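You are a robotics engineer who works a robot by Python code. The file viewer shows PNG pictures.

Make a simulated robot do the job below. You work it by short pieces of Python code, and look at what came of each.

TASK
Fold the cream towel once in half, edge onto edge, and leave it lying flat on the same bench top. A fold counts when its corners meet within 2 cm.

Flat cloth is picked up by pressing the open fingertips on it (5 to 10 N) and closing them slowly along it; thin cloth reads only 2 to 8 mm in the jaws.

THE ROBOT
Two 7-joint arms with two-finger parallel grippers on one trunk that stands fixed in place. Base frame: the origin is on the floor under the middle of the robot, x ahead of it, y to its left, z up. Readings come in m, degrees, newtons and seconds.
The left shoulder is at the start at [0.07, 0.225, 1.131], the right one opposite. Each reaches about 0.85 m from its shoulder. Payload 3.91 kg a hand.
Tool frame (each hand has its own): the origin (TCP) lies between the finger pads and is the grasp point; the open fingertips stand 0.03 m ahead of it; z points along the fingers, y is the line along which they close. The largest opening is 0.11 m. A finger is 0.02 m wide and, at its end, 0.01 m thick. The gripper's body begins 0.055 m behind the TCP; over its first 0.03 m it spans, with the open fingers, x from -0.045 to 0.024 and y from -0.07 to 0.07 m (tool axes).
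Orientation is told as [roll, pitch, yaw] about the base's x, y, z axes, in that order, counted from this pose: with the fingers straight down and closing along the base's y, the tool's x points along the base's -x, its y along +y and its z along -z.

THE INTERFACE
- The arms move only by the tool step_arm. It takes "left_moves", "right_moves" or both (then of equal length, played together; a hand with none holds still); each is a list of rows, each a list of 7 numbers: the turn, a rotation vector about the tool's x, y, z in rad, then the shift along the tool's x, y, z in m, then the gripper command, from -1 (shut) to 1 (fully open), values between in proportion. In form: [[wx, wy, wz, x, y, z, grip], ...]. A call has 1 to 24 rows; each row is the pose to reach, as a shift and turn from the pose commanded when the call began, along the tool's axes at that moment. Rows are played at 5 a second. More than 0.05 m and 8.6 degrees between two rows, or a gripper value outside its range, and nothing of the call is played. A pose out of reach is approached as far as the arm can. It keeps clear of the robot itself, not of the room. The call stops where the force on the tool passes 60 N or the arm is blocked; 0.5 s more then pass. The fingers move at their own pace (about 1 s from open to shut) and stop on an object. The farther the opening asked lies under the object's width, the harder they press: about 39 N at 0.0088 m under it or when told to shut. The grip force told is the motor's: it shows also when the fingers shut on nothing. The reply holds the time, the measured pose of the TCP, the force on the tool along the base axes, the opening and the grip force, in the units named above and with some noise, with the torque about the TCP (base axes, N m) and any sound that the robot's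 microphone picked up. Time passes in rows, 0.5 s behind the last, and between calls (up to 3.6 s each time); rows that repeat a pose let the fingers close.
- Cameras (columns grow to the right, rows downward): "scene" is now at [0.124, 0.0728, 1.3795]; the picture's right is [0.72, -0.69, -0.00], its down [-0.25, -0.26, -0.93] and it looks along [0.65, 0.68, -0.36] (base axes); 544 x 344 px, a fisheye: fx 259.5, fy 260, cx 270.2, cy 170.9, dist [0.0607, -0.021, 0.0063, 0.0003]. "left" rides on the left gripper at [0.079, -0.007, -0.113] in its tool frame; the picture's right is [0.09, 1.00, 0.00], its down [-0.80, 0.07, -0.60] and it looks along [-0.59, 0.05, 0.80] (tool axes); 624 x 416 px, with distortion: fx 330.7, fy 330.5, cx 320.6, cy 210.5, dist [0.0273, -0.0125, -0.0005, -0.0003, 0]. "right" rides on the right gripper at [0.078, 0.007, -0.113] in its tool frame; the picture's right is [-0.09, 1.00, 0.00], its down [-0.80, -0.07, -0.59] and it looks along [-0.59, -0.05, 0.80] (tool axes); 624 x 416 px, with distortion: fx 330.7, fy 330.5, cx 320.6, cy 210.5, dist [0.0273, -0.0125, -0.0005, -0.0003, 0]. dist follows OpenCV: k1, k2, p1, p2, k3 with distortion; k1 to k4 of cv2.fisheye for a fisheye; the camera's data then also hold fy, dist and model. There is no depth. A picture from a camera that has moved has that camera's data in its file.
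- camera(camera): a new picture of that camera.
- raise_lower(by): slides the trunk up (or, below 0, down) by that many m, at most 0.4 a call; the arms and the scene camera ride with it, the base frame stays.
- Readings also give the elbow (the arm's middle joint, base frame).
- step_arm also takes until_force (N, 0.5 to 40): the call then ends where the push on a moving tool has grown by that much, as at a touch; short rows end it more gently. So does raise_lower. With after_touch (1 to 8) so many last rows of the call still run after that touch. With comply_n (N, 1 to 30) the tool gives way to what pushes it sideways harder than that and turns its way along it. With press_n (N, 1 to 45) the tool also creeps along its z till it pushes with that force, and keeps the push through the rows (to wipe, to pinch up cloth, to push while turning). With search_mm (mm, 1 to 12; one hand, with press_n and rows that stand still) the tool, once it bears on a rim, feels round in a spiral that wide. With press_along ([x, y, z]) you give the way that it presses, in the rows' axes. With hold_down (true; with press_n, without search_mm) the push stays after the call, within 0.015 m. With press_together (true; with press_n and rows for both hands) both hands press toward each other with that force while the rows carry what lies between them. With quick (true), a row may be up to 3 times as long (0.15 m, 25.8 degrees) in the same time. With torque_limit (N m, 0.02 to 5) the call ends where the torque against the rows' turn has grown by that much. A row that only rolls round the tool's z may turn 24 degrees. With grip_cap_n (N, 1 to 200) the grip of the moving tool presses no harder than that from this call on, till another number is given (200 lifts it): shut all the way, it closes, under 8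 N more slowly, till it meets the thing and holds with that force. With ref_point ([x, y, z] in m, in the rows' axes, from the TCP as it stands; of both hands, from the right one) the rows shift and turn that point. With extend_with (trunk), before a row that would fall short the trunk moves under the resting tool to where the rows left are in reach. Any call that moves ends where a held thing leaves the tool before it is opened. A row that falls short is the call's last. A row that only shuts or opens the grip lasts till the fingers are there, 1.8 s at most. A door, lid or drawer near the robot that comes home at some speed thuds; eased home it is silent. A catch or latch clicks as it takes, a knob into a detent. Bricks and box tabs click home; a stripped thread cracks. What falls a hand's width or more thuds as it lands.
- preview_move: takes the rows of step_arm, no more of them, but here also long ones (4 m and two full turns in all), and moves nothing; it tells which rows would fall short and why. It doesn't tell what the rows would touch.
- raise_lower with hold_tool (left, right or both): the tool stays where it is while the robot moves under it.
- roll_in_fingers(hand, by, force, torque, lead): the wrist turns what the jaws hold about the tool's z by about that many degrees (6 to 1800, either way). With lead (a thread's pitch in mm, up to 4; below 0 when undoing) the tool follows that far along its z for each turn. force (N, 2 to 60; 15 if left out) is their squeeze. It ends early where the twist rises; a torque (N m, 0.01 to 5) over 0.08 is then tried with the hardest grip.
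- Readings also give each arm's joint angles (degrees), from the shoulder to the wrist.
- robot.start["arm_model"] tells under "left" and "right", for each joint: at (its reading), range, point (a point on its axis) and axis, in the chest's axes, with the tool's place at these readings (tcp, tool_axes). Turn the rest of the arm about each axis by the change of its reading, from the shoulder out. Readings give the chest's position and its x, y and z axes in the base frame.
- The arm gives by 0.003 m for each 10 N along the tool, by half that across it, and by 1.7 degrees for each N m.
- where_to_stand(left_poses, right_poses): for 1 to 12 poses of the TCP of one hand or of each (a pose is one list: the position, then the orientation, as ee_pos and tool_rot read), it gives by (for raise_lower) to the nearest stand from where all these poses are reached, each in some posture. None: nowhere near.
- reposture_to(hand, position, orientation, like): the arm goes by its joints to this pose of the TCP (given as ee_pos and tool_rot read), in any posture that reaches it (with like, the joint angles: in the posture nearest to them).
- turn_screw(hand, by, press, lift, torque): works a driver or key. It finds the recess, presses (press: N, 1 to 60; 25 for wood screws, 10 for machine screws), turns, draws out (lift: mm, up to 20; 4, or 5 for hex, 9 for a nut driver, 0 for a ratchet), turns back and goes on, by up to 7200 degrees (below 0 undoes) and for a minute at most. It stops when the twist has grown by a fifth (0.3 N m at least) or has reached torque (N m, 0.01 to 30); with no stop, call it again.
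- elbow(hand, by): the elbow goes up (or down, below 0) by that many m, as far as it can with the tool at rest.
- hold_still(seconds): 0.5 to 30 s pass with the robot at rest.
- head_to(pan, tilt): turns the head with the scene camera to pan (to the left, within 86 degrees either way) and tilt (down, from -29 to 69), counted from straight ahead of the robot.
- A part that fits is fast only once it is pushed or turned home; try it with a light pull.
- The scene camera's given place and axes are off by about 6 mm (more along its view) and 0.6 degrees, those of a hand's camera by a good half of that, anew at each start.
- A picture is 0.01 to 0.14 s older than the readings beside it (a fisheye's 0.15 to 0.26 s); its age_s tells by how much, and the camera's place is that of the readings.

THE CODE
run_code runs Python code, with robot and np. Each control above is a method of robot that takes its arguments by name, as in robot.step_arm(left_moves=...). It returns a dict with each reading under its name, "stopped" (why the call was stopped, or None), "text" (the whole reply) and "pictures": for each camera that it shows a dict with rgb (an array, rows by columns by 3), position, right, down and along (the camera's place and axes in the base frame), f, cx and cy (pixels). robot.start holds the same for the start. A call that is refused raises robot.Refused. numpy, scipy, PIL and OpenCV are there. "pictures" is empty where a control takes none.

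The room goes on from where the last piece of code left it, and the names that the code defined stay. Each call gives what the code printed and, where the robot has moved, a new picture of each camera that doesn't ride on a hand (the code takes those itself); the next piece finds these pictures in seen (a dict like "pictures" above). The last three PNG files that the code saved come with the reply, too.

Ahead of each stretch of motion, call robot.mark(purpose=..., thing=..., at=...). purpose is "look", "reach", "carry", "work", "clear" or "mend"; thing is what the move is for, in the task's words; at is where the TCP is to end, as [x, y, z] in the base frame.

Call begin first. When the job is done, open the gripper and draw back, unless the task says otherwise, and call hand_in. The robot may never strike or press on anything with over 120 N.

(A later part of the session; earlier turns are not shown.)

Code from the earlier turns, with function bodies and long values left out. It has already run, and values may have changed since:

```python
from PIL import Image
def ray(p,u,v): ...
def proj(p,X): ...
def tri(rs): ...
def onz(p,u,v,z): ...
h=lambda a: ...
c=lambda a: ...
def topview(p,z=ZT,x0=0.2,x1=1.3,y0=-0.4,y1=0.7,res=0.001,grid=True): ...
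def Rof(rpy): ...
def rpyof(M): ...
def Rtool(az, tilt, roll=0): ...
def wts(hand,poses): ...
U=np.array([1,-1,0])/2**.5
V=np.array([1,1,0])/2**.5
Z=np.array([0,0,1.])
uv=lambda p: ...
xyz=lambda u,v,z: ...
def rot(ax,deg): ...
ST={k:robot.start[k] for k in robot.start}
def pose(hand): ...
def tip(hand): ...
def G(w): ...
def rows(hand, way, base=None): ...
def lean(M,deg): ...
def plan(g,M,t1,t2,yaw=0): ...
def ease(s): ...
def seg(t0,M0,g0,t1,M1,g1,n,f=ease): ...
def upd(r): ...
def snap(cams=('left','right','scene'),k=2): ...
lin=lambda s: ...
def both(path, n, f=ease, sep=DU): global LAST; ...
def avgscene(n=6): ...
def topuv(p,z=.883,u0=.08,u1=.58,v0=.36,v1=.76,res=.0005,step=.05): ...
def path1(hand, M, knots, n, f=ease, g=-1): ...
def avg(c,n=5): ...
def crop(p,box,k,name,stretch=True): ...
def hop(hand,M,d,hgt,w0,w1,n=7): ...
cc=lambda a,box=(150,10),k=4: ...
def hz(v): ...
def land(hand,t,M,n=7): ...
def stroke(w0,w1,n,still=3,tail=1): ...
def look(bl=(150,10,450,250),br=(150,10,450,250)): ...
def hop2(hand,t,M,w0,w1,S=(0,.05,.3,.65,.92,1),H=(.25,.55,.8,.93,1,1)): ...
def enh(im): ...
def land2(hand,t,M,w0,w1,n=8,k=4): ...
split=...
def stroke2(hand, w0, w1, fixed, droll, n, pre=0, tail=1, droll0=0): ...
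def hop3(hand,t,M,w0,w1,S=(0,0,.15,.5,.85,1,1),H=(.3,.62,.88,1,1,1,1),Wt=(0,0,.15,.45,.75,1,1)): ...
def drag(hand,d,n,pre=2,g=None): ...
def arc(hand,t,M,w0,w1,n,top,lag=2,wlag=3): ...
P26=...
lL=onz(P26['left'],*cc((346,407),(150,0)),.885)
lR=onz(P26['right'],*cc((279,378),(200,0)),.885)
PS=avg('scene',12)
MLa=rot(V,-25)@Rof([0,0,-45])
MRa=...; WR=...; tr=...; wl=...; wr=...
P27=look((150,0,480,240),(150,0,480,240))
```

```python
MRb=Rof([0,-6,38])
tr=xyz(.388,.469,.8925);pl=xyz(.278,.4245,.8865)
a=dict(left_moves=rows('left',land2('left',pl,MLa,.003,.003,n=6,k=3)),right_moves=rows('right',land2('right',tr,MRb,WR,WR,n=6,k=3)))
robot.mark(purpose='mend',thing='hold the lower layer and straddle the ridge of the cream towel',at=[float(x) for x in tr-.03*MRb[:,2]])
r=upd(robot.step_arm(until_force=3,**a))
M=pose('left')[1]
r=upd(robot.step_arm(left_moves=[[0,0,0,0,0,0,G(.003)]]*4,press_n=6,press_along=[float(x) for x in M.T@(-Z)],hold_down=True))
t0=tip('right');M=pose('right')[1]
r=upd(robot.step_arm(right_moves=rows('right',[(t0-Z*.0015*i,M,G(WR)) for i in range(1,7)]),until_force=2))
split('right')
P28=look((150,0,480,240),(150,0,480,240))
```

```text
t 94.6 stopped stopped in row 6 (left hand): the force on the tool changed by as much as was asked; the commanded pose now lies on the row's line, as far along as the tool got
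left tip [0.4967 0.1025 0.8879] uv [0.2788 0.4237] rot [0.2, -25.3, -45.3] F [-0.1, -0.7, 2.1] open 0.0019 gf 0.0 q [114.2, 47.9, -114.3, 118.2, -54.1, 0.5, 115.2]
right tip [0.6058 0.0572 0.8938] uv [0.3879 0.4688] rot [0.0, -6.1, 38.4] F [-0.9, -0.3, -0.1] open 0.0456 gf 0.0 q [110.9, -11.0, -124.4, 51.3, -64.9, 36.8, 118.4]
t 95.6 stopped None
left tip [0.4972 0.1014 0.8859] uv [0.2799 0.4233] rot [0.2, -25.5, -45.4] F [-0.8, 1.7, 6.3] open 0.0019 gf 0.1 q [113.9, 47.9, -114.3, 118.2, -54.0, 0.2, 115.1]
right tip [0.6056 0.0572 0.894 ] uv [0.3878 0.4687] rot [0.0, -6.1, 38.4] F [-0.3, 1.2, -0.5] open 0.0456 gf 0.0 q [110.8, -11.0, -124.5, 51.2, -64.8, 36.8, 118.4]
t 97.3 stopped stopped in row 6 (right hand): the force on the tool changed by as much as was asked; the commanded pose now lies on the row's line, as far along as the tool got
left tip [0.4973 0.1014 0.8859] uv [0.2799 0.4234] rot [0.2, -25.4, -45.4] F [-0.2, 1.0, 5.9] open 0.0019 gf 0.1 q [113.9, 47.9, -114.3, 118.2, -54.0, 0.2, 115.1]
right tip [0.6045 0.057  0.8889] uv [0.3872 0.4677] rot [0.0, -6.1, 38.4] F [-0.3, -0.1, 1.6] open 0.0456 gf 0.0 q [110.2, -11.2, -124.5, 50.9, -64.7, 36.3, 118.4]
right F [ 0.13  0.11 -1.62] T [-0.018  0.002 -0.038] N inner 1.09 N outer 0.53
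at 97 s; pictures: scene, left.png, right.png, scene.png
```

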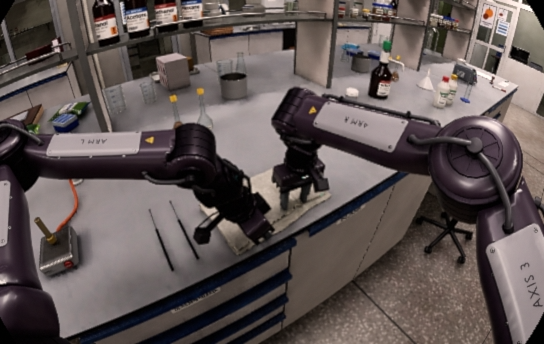

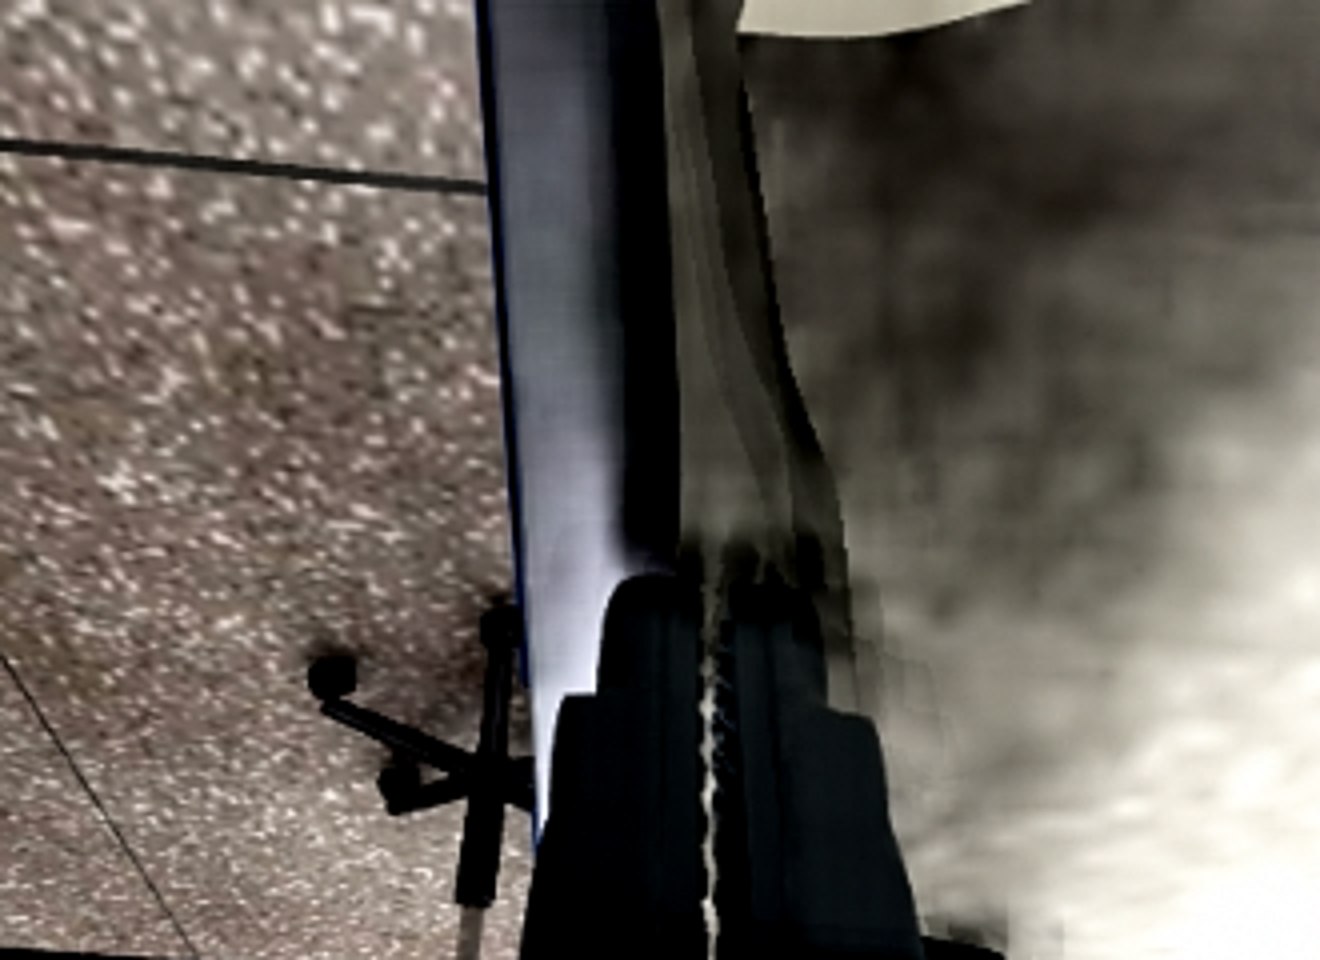

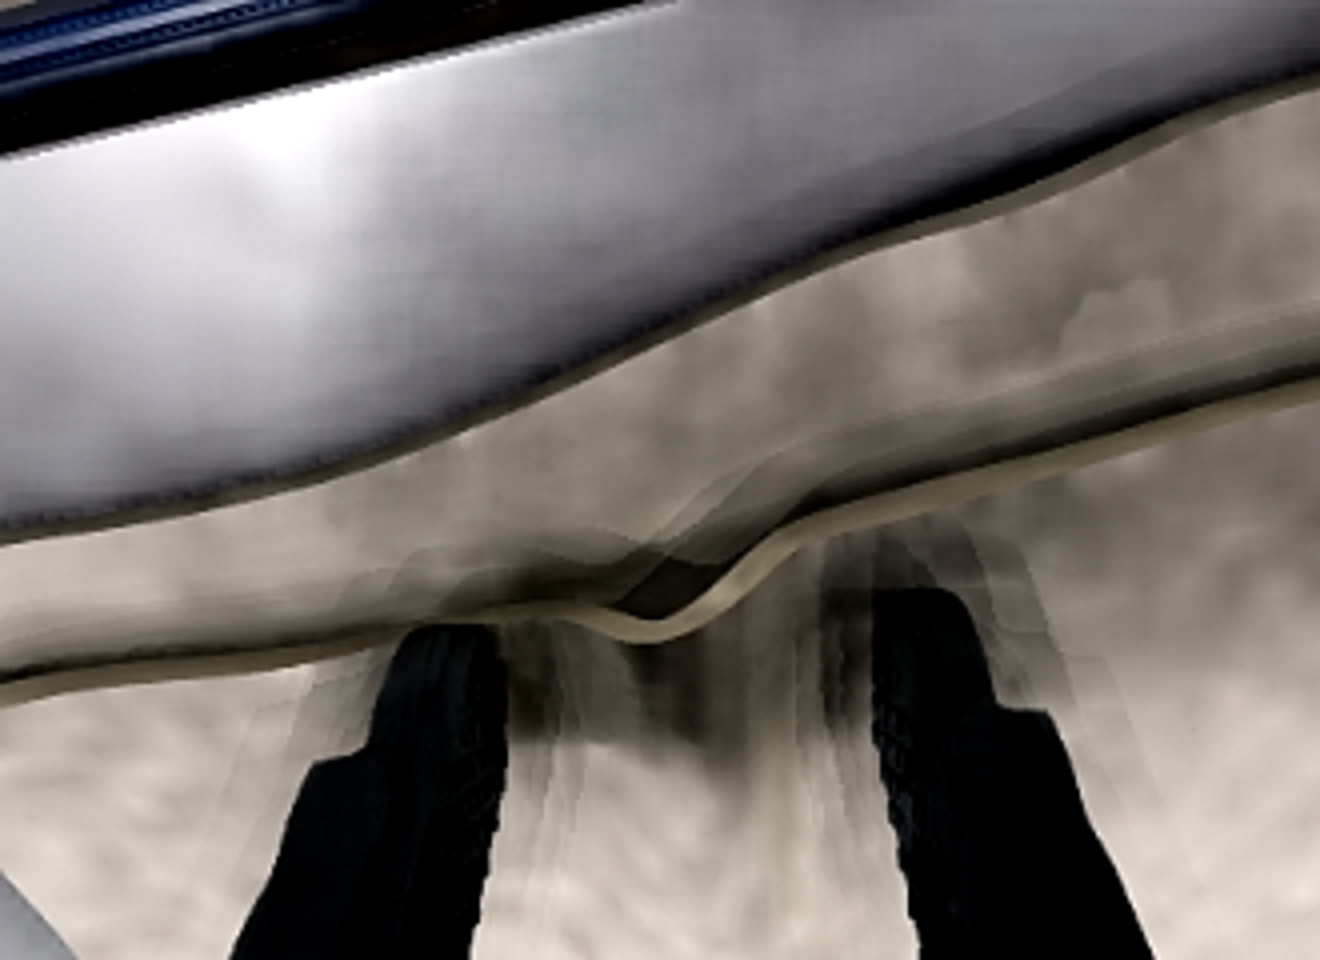

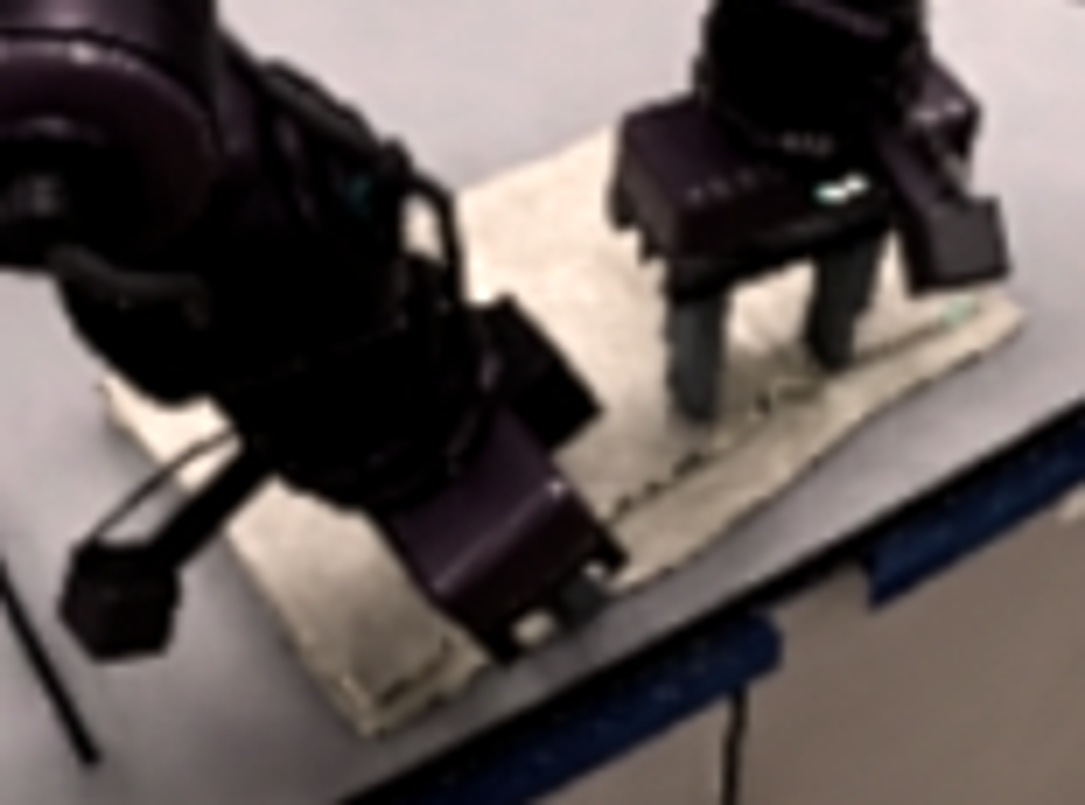

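```python
t0=tip('right');M=pose('right')[1]
t1=t0+Z*.0016;t2=t1-hz(M[:,1])*.003+V*.002
w=[(t1,M,G(WR)),(t2,M,G(WR))]+[(t2,M,G(WR*(1-i/9))) for i in range(1,10)]+[(t2,M,-1)]*2
robot.mark(purpose='mend',thing='nip the top layer of the cream towel',at=[float(x) for x in t2-.03*M[:,2]])
r=upd(robot.step_arm(right_moves=rows('right',w)))
P29=look((150,0,480,240),(90,0,480,240))
```

```text
t 107.0 stopped None
left tip [0.4973 0.1013 0.8859] uv [0.2801 0.4233] rot [0.2, -25.5, -45.4] F [-1.2, 0.5, 5.7] open 0.0019 gf 0.1 q [113.9, 47.9, -114.3, 118.2, -54.0, 0.2, 115.1]
right tip [0.6097 0.0575 0.8913] uv [0.3905 0.4718] rot [0.1, -6.2, 38.4] F [-0.8, 1.1, -0.1] open 0.0073 gf 12.5 q [110.0, -11.7, -125.1, 49.2, -64.8, 37.4, 117.4]
at 107 s; pictures: scene, left.png, right.png, scene.png
```

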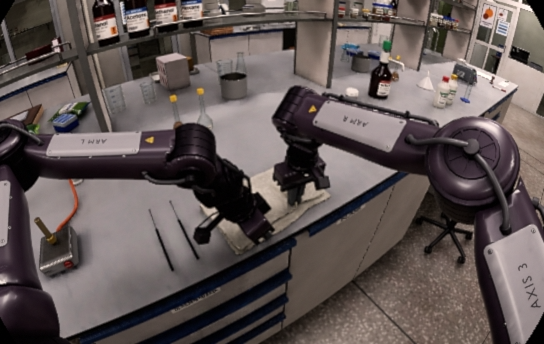

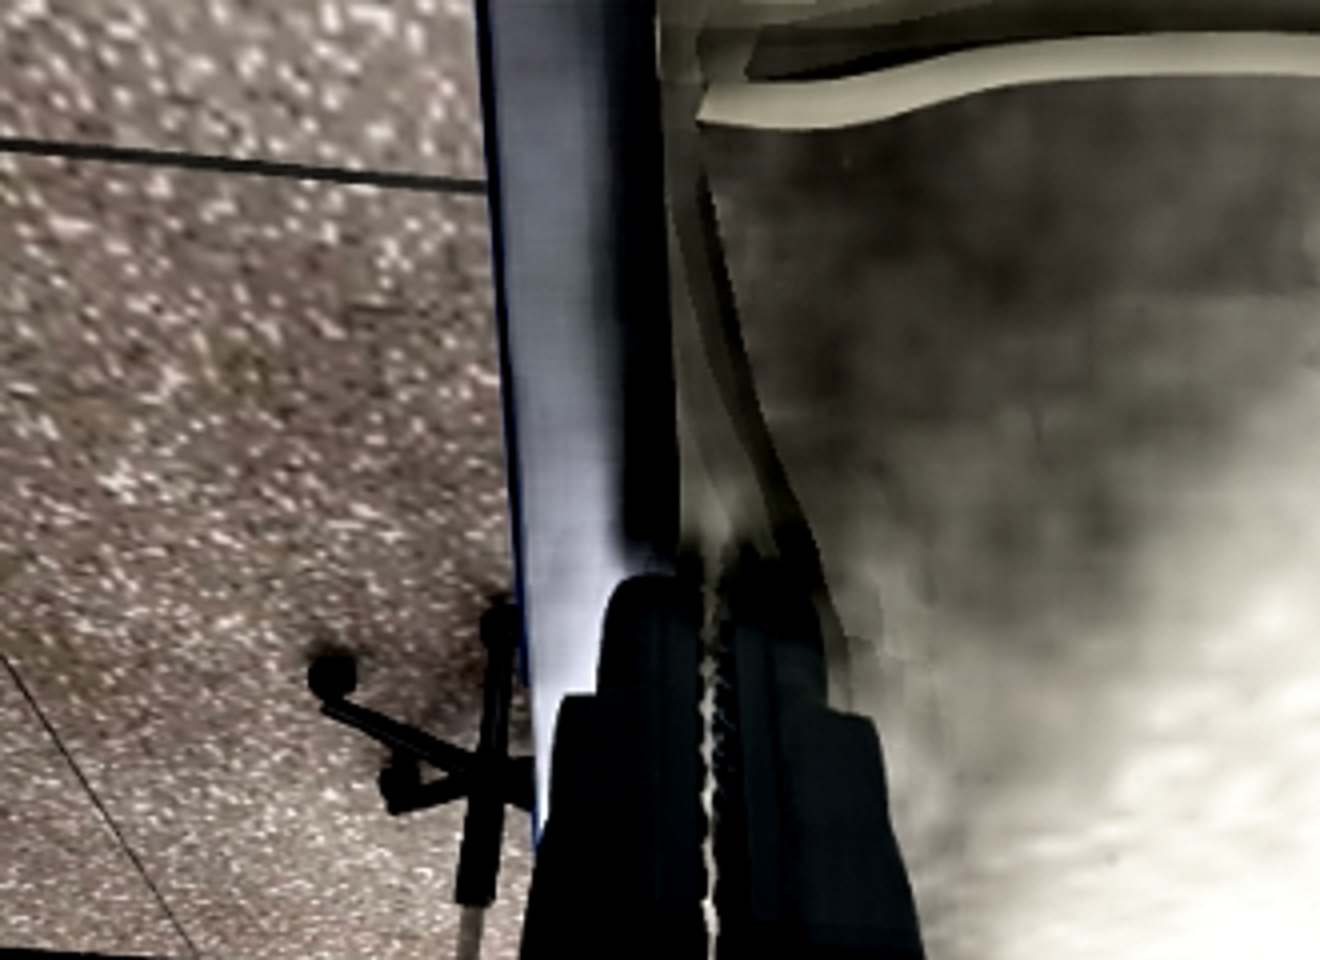

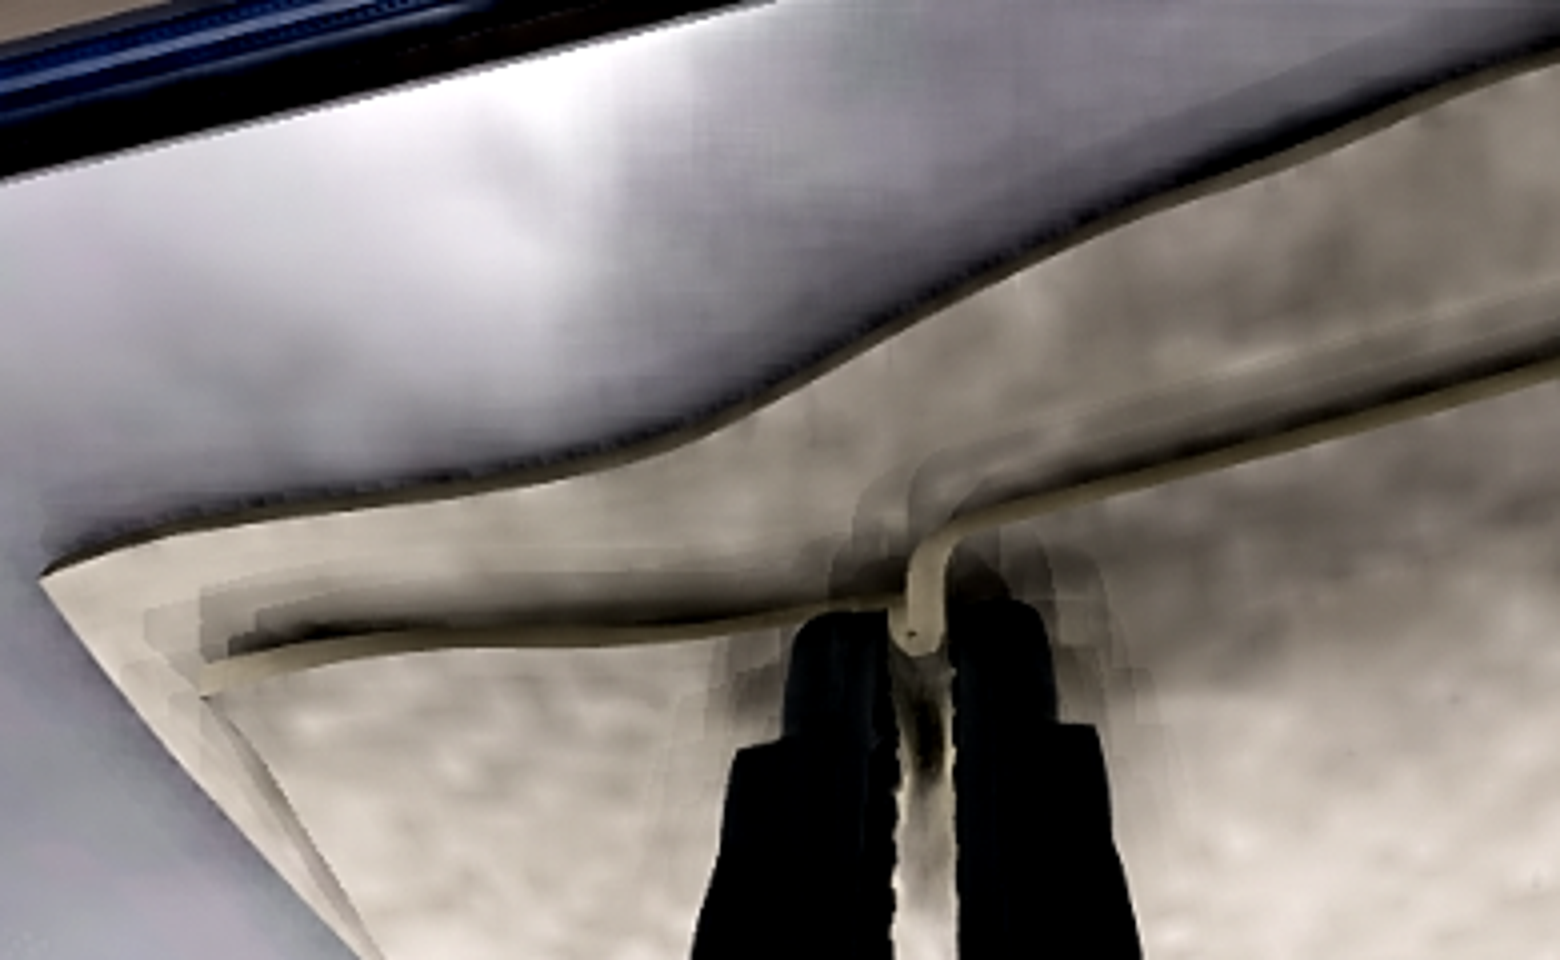

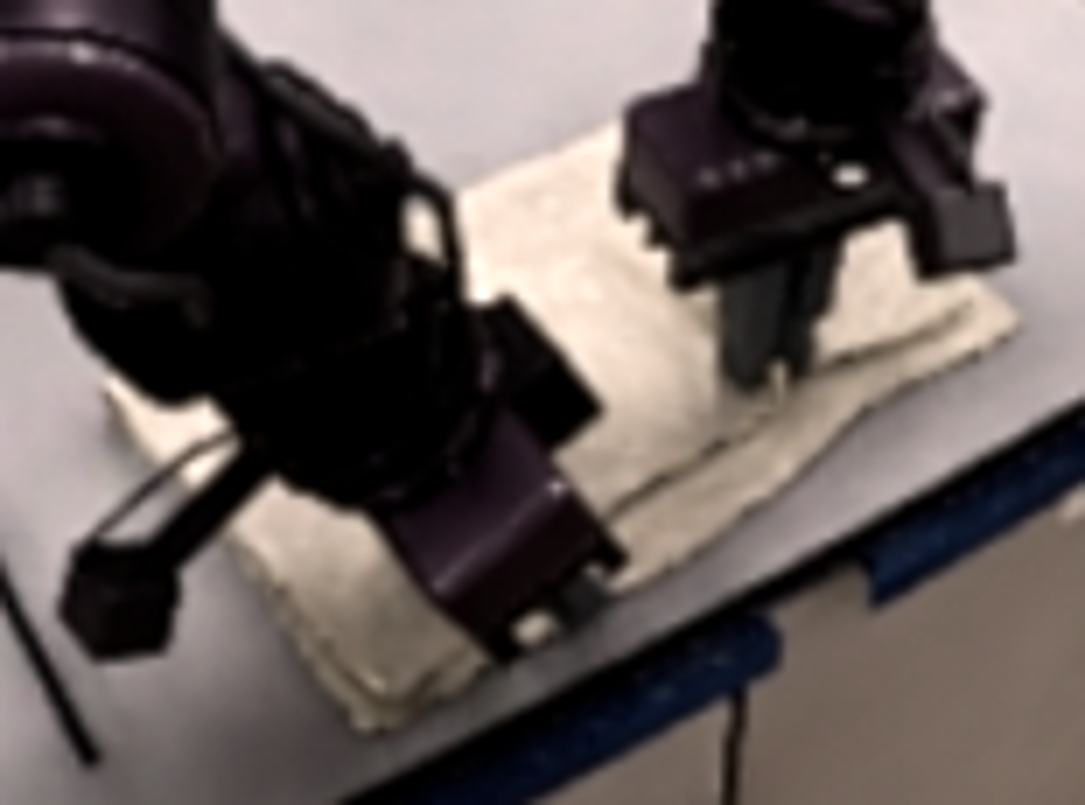

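```python
t0=tip('right');M=pose('right')[1]
w=[(t0+Z*hh-V*.018*s,rot(Z,-5*s)@M,-1) for s,hh in zip([.05,.2,.42,.65,.85,1],[.005,.009,.011,.011,.009,.007])]
robot.mark(purpose='mend',thing='draw the top layer of the cream towel to the lower edge',at=[float(x) for x in w[-1][0]-.03*M[:,2]])
r=upd(robot.step_arm(right_moves=rows('right',w)))
P30=look((150,0,480,240),(90,0,480,240))
Image.fromarray(enh(topuv(P30['right'],.888,.30,.52,.39,.59,.00022,.02))).save('topr.png')
Image.fromarray(enh(topuv(P30['left'],.888,.16,.38,.39,.59,.00022,.02))).save('topl.png')
```

```text
t 109.1 stopped None
left tip [0.4973 0.1013 0.8859] uv [0.2801 0.4233] rot [0.2, -25.5, -45.4] F [-0.4, 2.5, 5.1] open 0.0019 gf 0.1 q [113.9, 47.9, -114.3, 118.2, -54.0, 0.2, 115.1]
right tip [0.5969 0.0444 0.8976] uv [0.3906 0.4534] rot [0.2, -6.0, 33.3] F [0.3, 0.3, 0.4] open 0.0074 gf 13.0 q [111.4, -7.0, -120.8, 56.4, -67.1, 32.8, 123.1]
at 109 s; pictures: scene, scene.png, topr.png, topl.png
```

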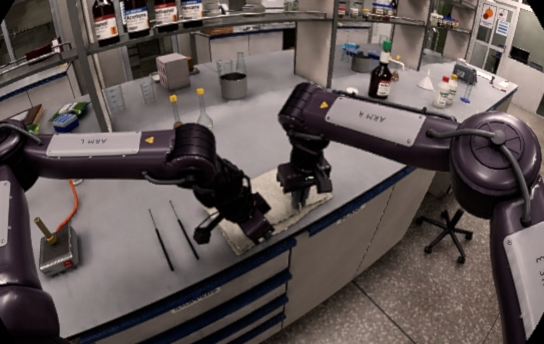

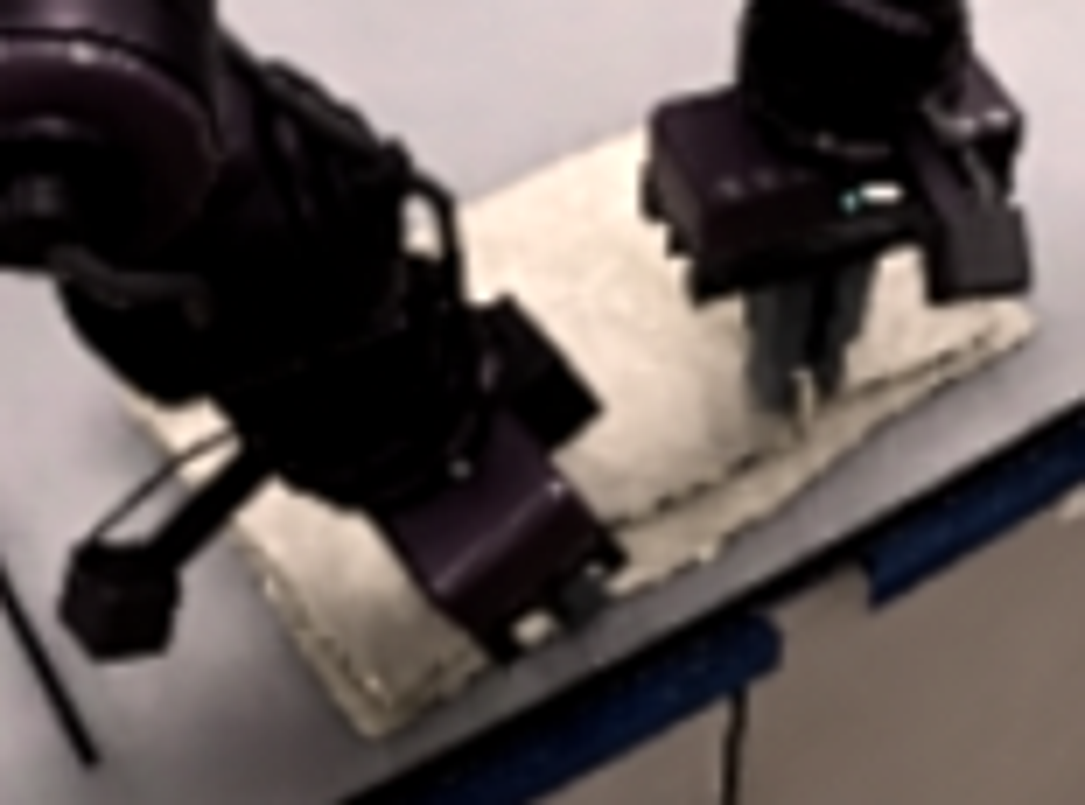

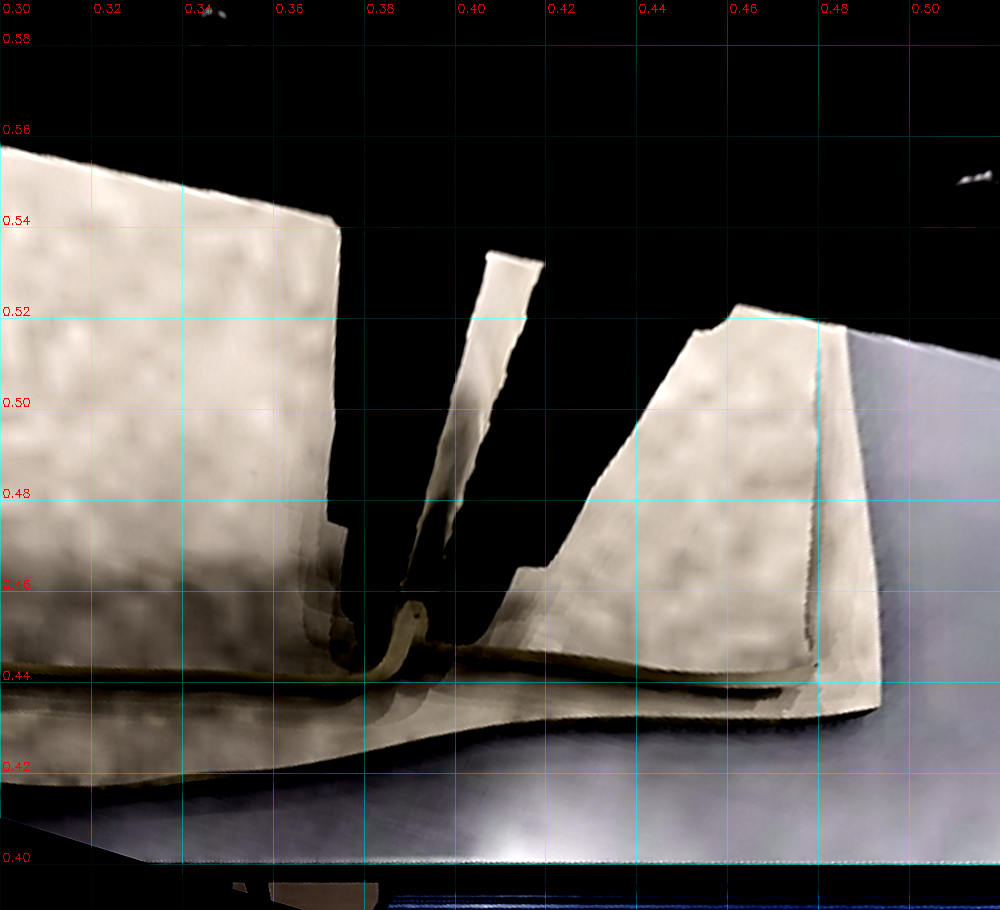

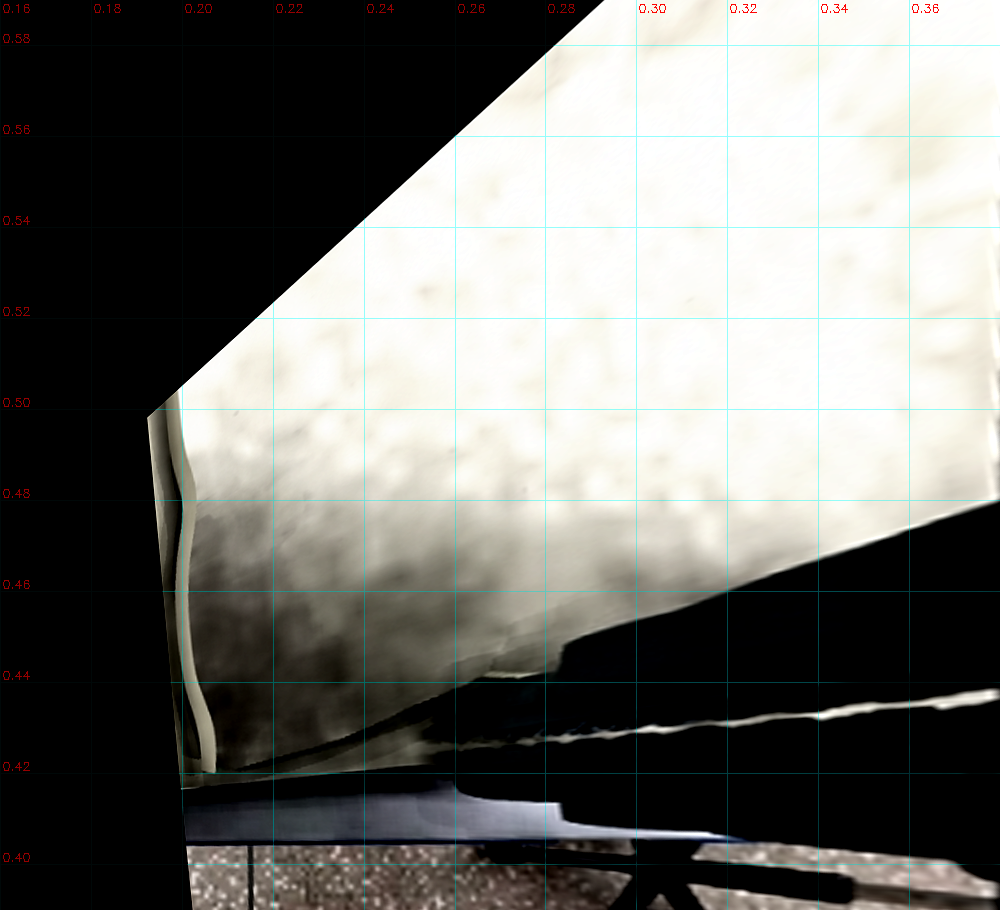

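```python
t0=tip('right');M=pose('right')[1]
w=[(t0-V*.004*s-Z*hh,M,-1) for s,hh in zip([.5,1,1,1],[.001,.004,.007,.0085])]
robot.mark(purpose='mend',thing='set down and spread the top layer of the cream towel',at=[float(x) for x in w[-1][0]-.03*M[:,2]])
r=upd(robot.step_arm(right_moves=rows('right',w),until_force=3))
t0=tip('right');M=pose('right')[1]
w=[(t0,M,-1)]+[(t0-hz(M[:,1])*.005*i/6,M,G(.0074+.024*i/6)) for i in range(1,7)]
r=upd(robot.step_arm(right_moves=rows('right',w),press_n=2.5))
P31=look((150,0,480,240),(90,0,480,240))
Image.fromarray(enh(topuv(P31['right'],.888,.30,.52,.39,.59,.00022,.02))).save('topr.png')
```

```text
t 110.3 stopped None
left tip [0.4973 0.1013 0.886 ] uv [0.2801 0.4233] rot [0.2, -25.5, -45.4] F [-0.4, 0.4, 5.0] open 0.0019 gf 0.1 q [113.9, 47.9, -114.3, 118.2, -54.0, 0.2, 115.1]
right tip [0.5958 0.0429 0.8888] uv [0.3909 0.4516] rot [0.2, -6.0, 33.3] F [0.5, 0.0, 2.1] open 0.0074 gf 12.7 q [110.5, -6.1, -120.6, 57.6, -66.6, 31.4, 123.5]
t 112.3 stopped None
left tip [0.4973 0.1013 0.8859] uv [0.2801 0.4233] rot [0.2, -25.5, -45.4] F [-0.6, 0.5, 4.9] open 0.0019 gf 0.1 q [113.9, 47.9, -114.3, 118.2, -54.0, 0.2, 115.1]
right tip [0.5976 0.0385 0.8879] uv [0.3954 0.4498] rot [-0.1, -6.0, 33.5] F [-0.7, 0.8, 1.1] open 0.0307 gf 0.1 q [110.5, -5.8, -120.8, 57.5, -66.6, 31.3, 123.0]
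at 112 s; pictures: scene, right.png, scene.png, topr.png
```

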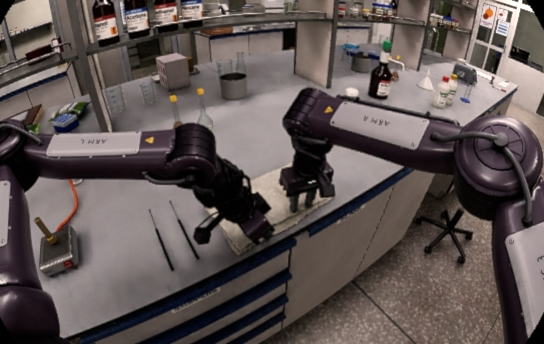

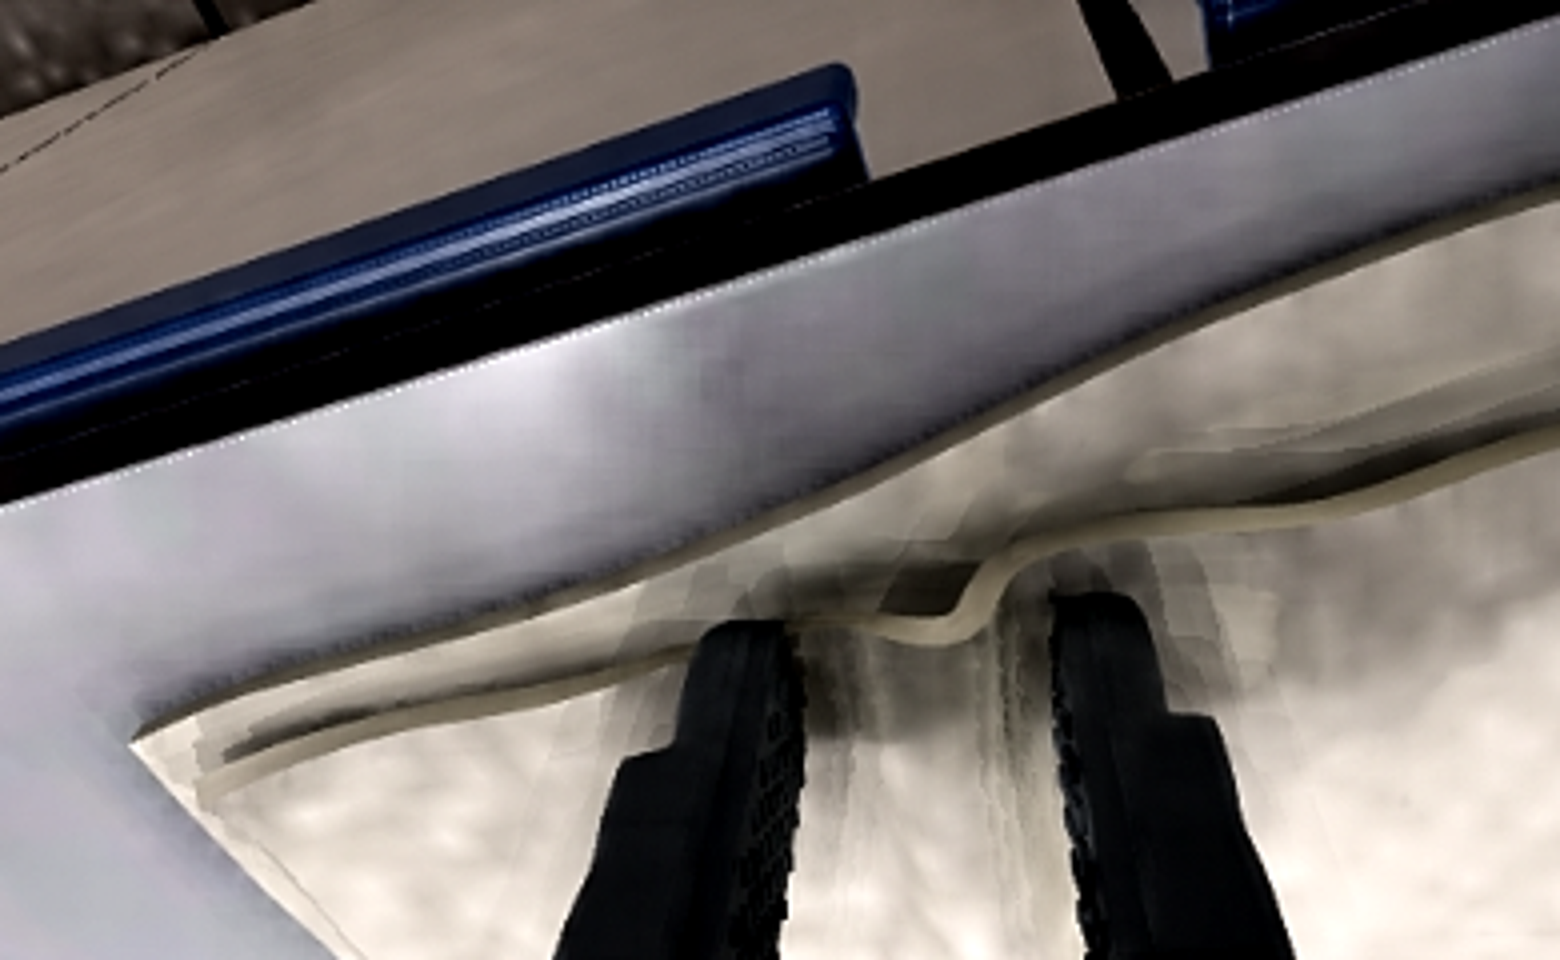

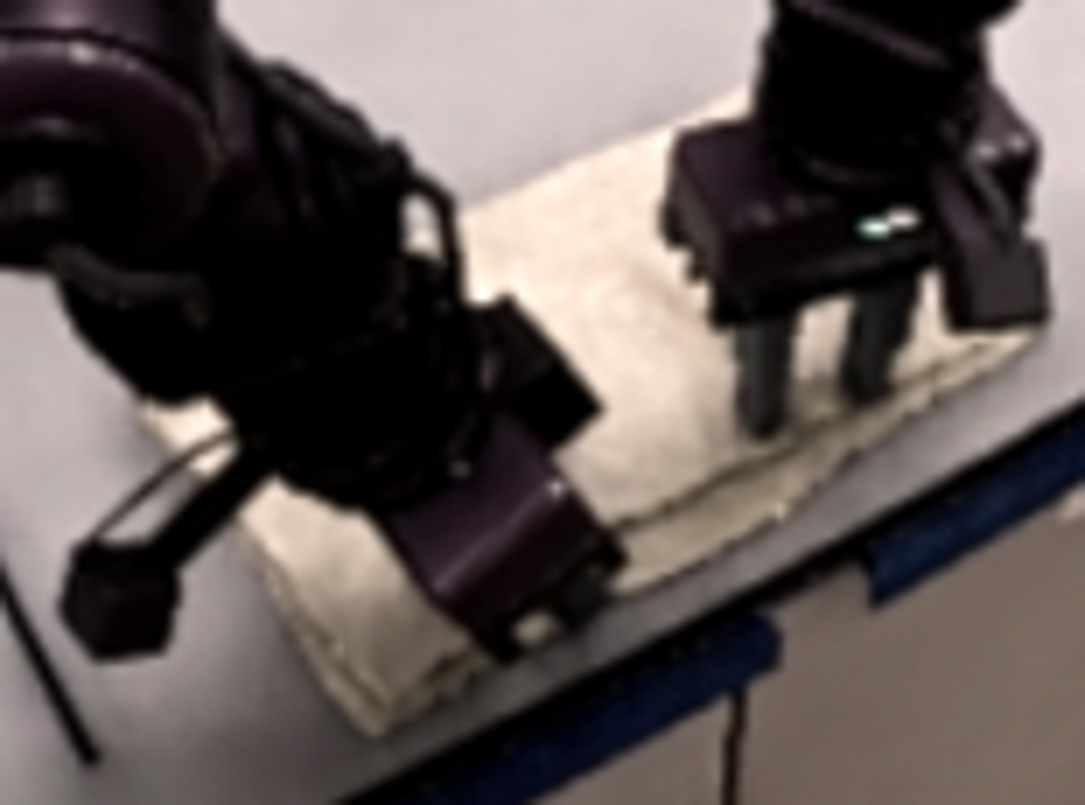

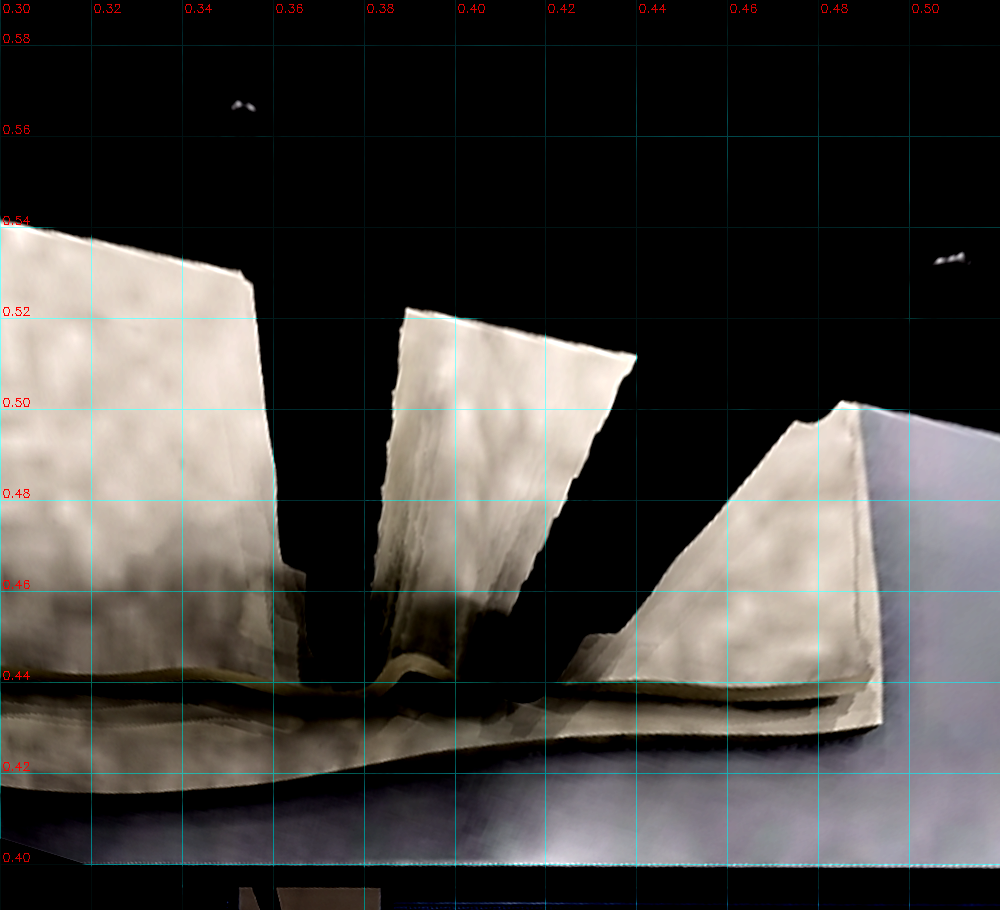

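```python
robot.mark(purpose='mend',thing='spread the last ridge of the cream towel',at=[float(x) for x in np.array(ST['right_ee_pos'])-.004*hz(pose('right')[1][:,1])])
r=upd(robot.step_arm(right_moves=stroke2('right',.0314,.039,1,0,2,tail=1),press_n=2.5))
wl=arc('left',xyz(.225,.445,.955),Rof([0,-10,-60]),.003,.06,10,.955)
wr=arc('right',xyz(.445,.465,.955),Rof([0,-10,25]),.039,.06,10,.955)
a=dict(left_moves=rows('left',wl),right_moves=rows('right',wr))
pv=robot.preview_move(**a)['text'];print(pv)
if pv.startswith('every row'):
    robot.mark(purpose='clear',thing='cream towel',at=[float(x) for x in wr[-1][0]-.03*wr[-1][1][:,2]])
    r=upd(robot.step_arm(**a))
    P32=look((150,0,480,220),(150,0,480,220))
```

```text
t 113.3 stopped None
left tip [0.4974 0.1013 0.8859] uv [0.2801 0.4234] rot [0.2, -25.5, -45.4] F [-0.3, 0.7, 5.6] open 0.0019 gf 0.2 q [113.9, 47.9, -114.3, 118.1, -53.9, 0.2, 115.1]
right tip [0.6    0.0353 0.8878] uv [0.3993 0.4492] rot [0.0, -5.9, 33.5] F [-0.6, 1.4, 2.1] open 0.0386 gf 0.1 q [110.4, -5.6, -121.0, 57.1, -66.6, 31.6, 122.4]
every row is in reach
t 115.6 stopped None
left tip [0.4733 0.1563 0.9559] uv [0.2242 0.4452] rot [-0.3, -9.8, -59.6] F [-0.3, 0.9, 0.8] open 0.0604 gf 0.0 q [126.1, 44.6, -113.3, 110.8, -73.5, 23.6, 96.8]
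right tip [0.6445 0.0133 0.9533] uv [0.4463 0.4651] rot [0.0, -10.1, 24.7] F [0.8, 0.2, 0.1] open 0.06 gf 0.2 q [114.3, -6.0, -120.8, 47.7, -71.2, 34.9, 121.9]
at 116 s; pictures: scene, left.png, right.png, scene.png
```

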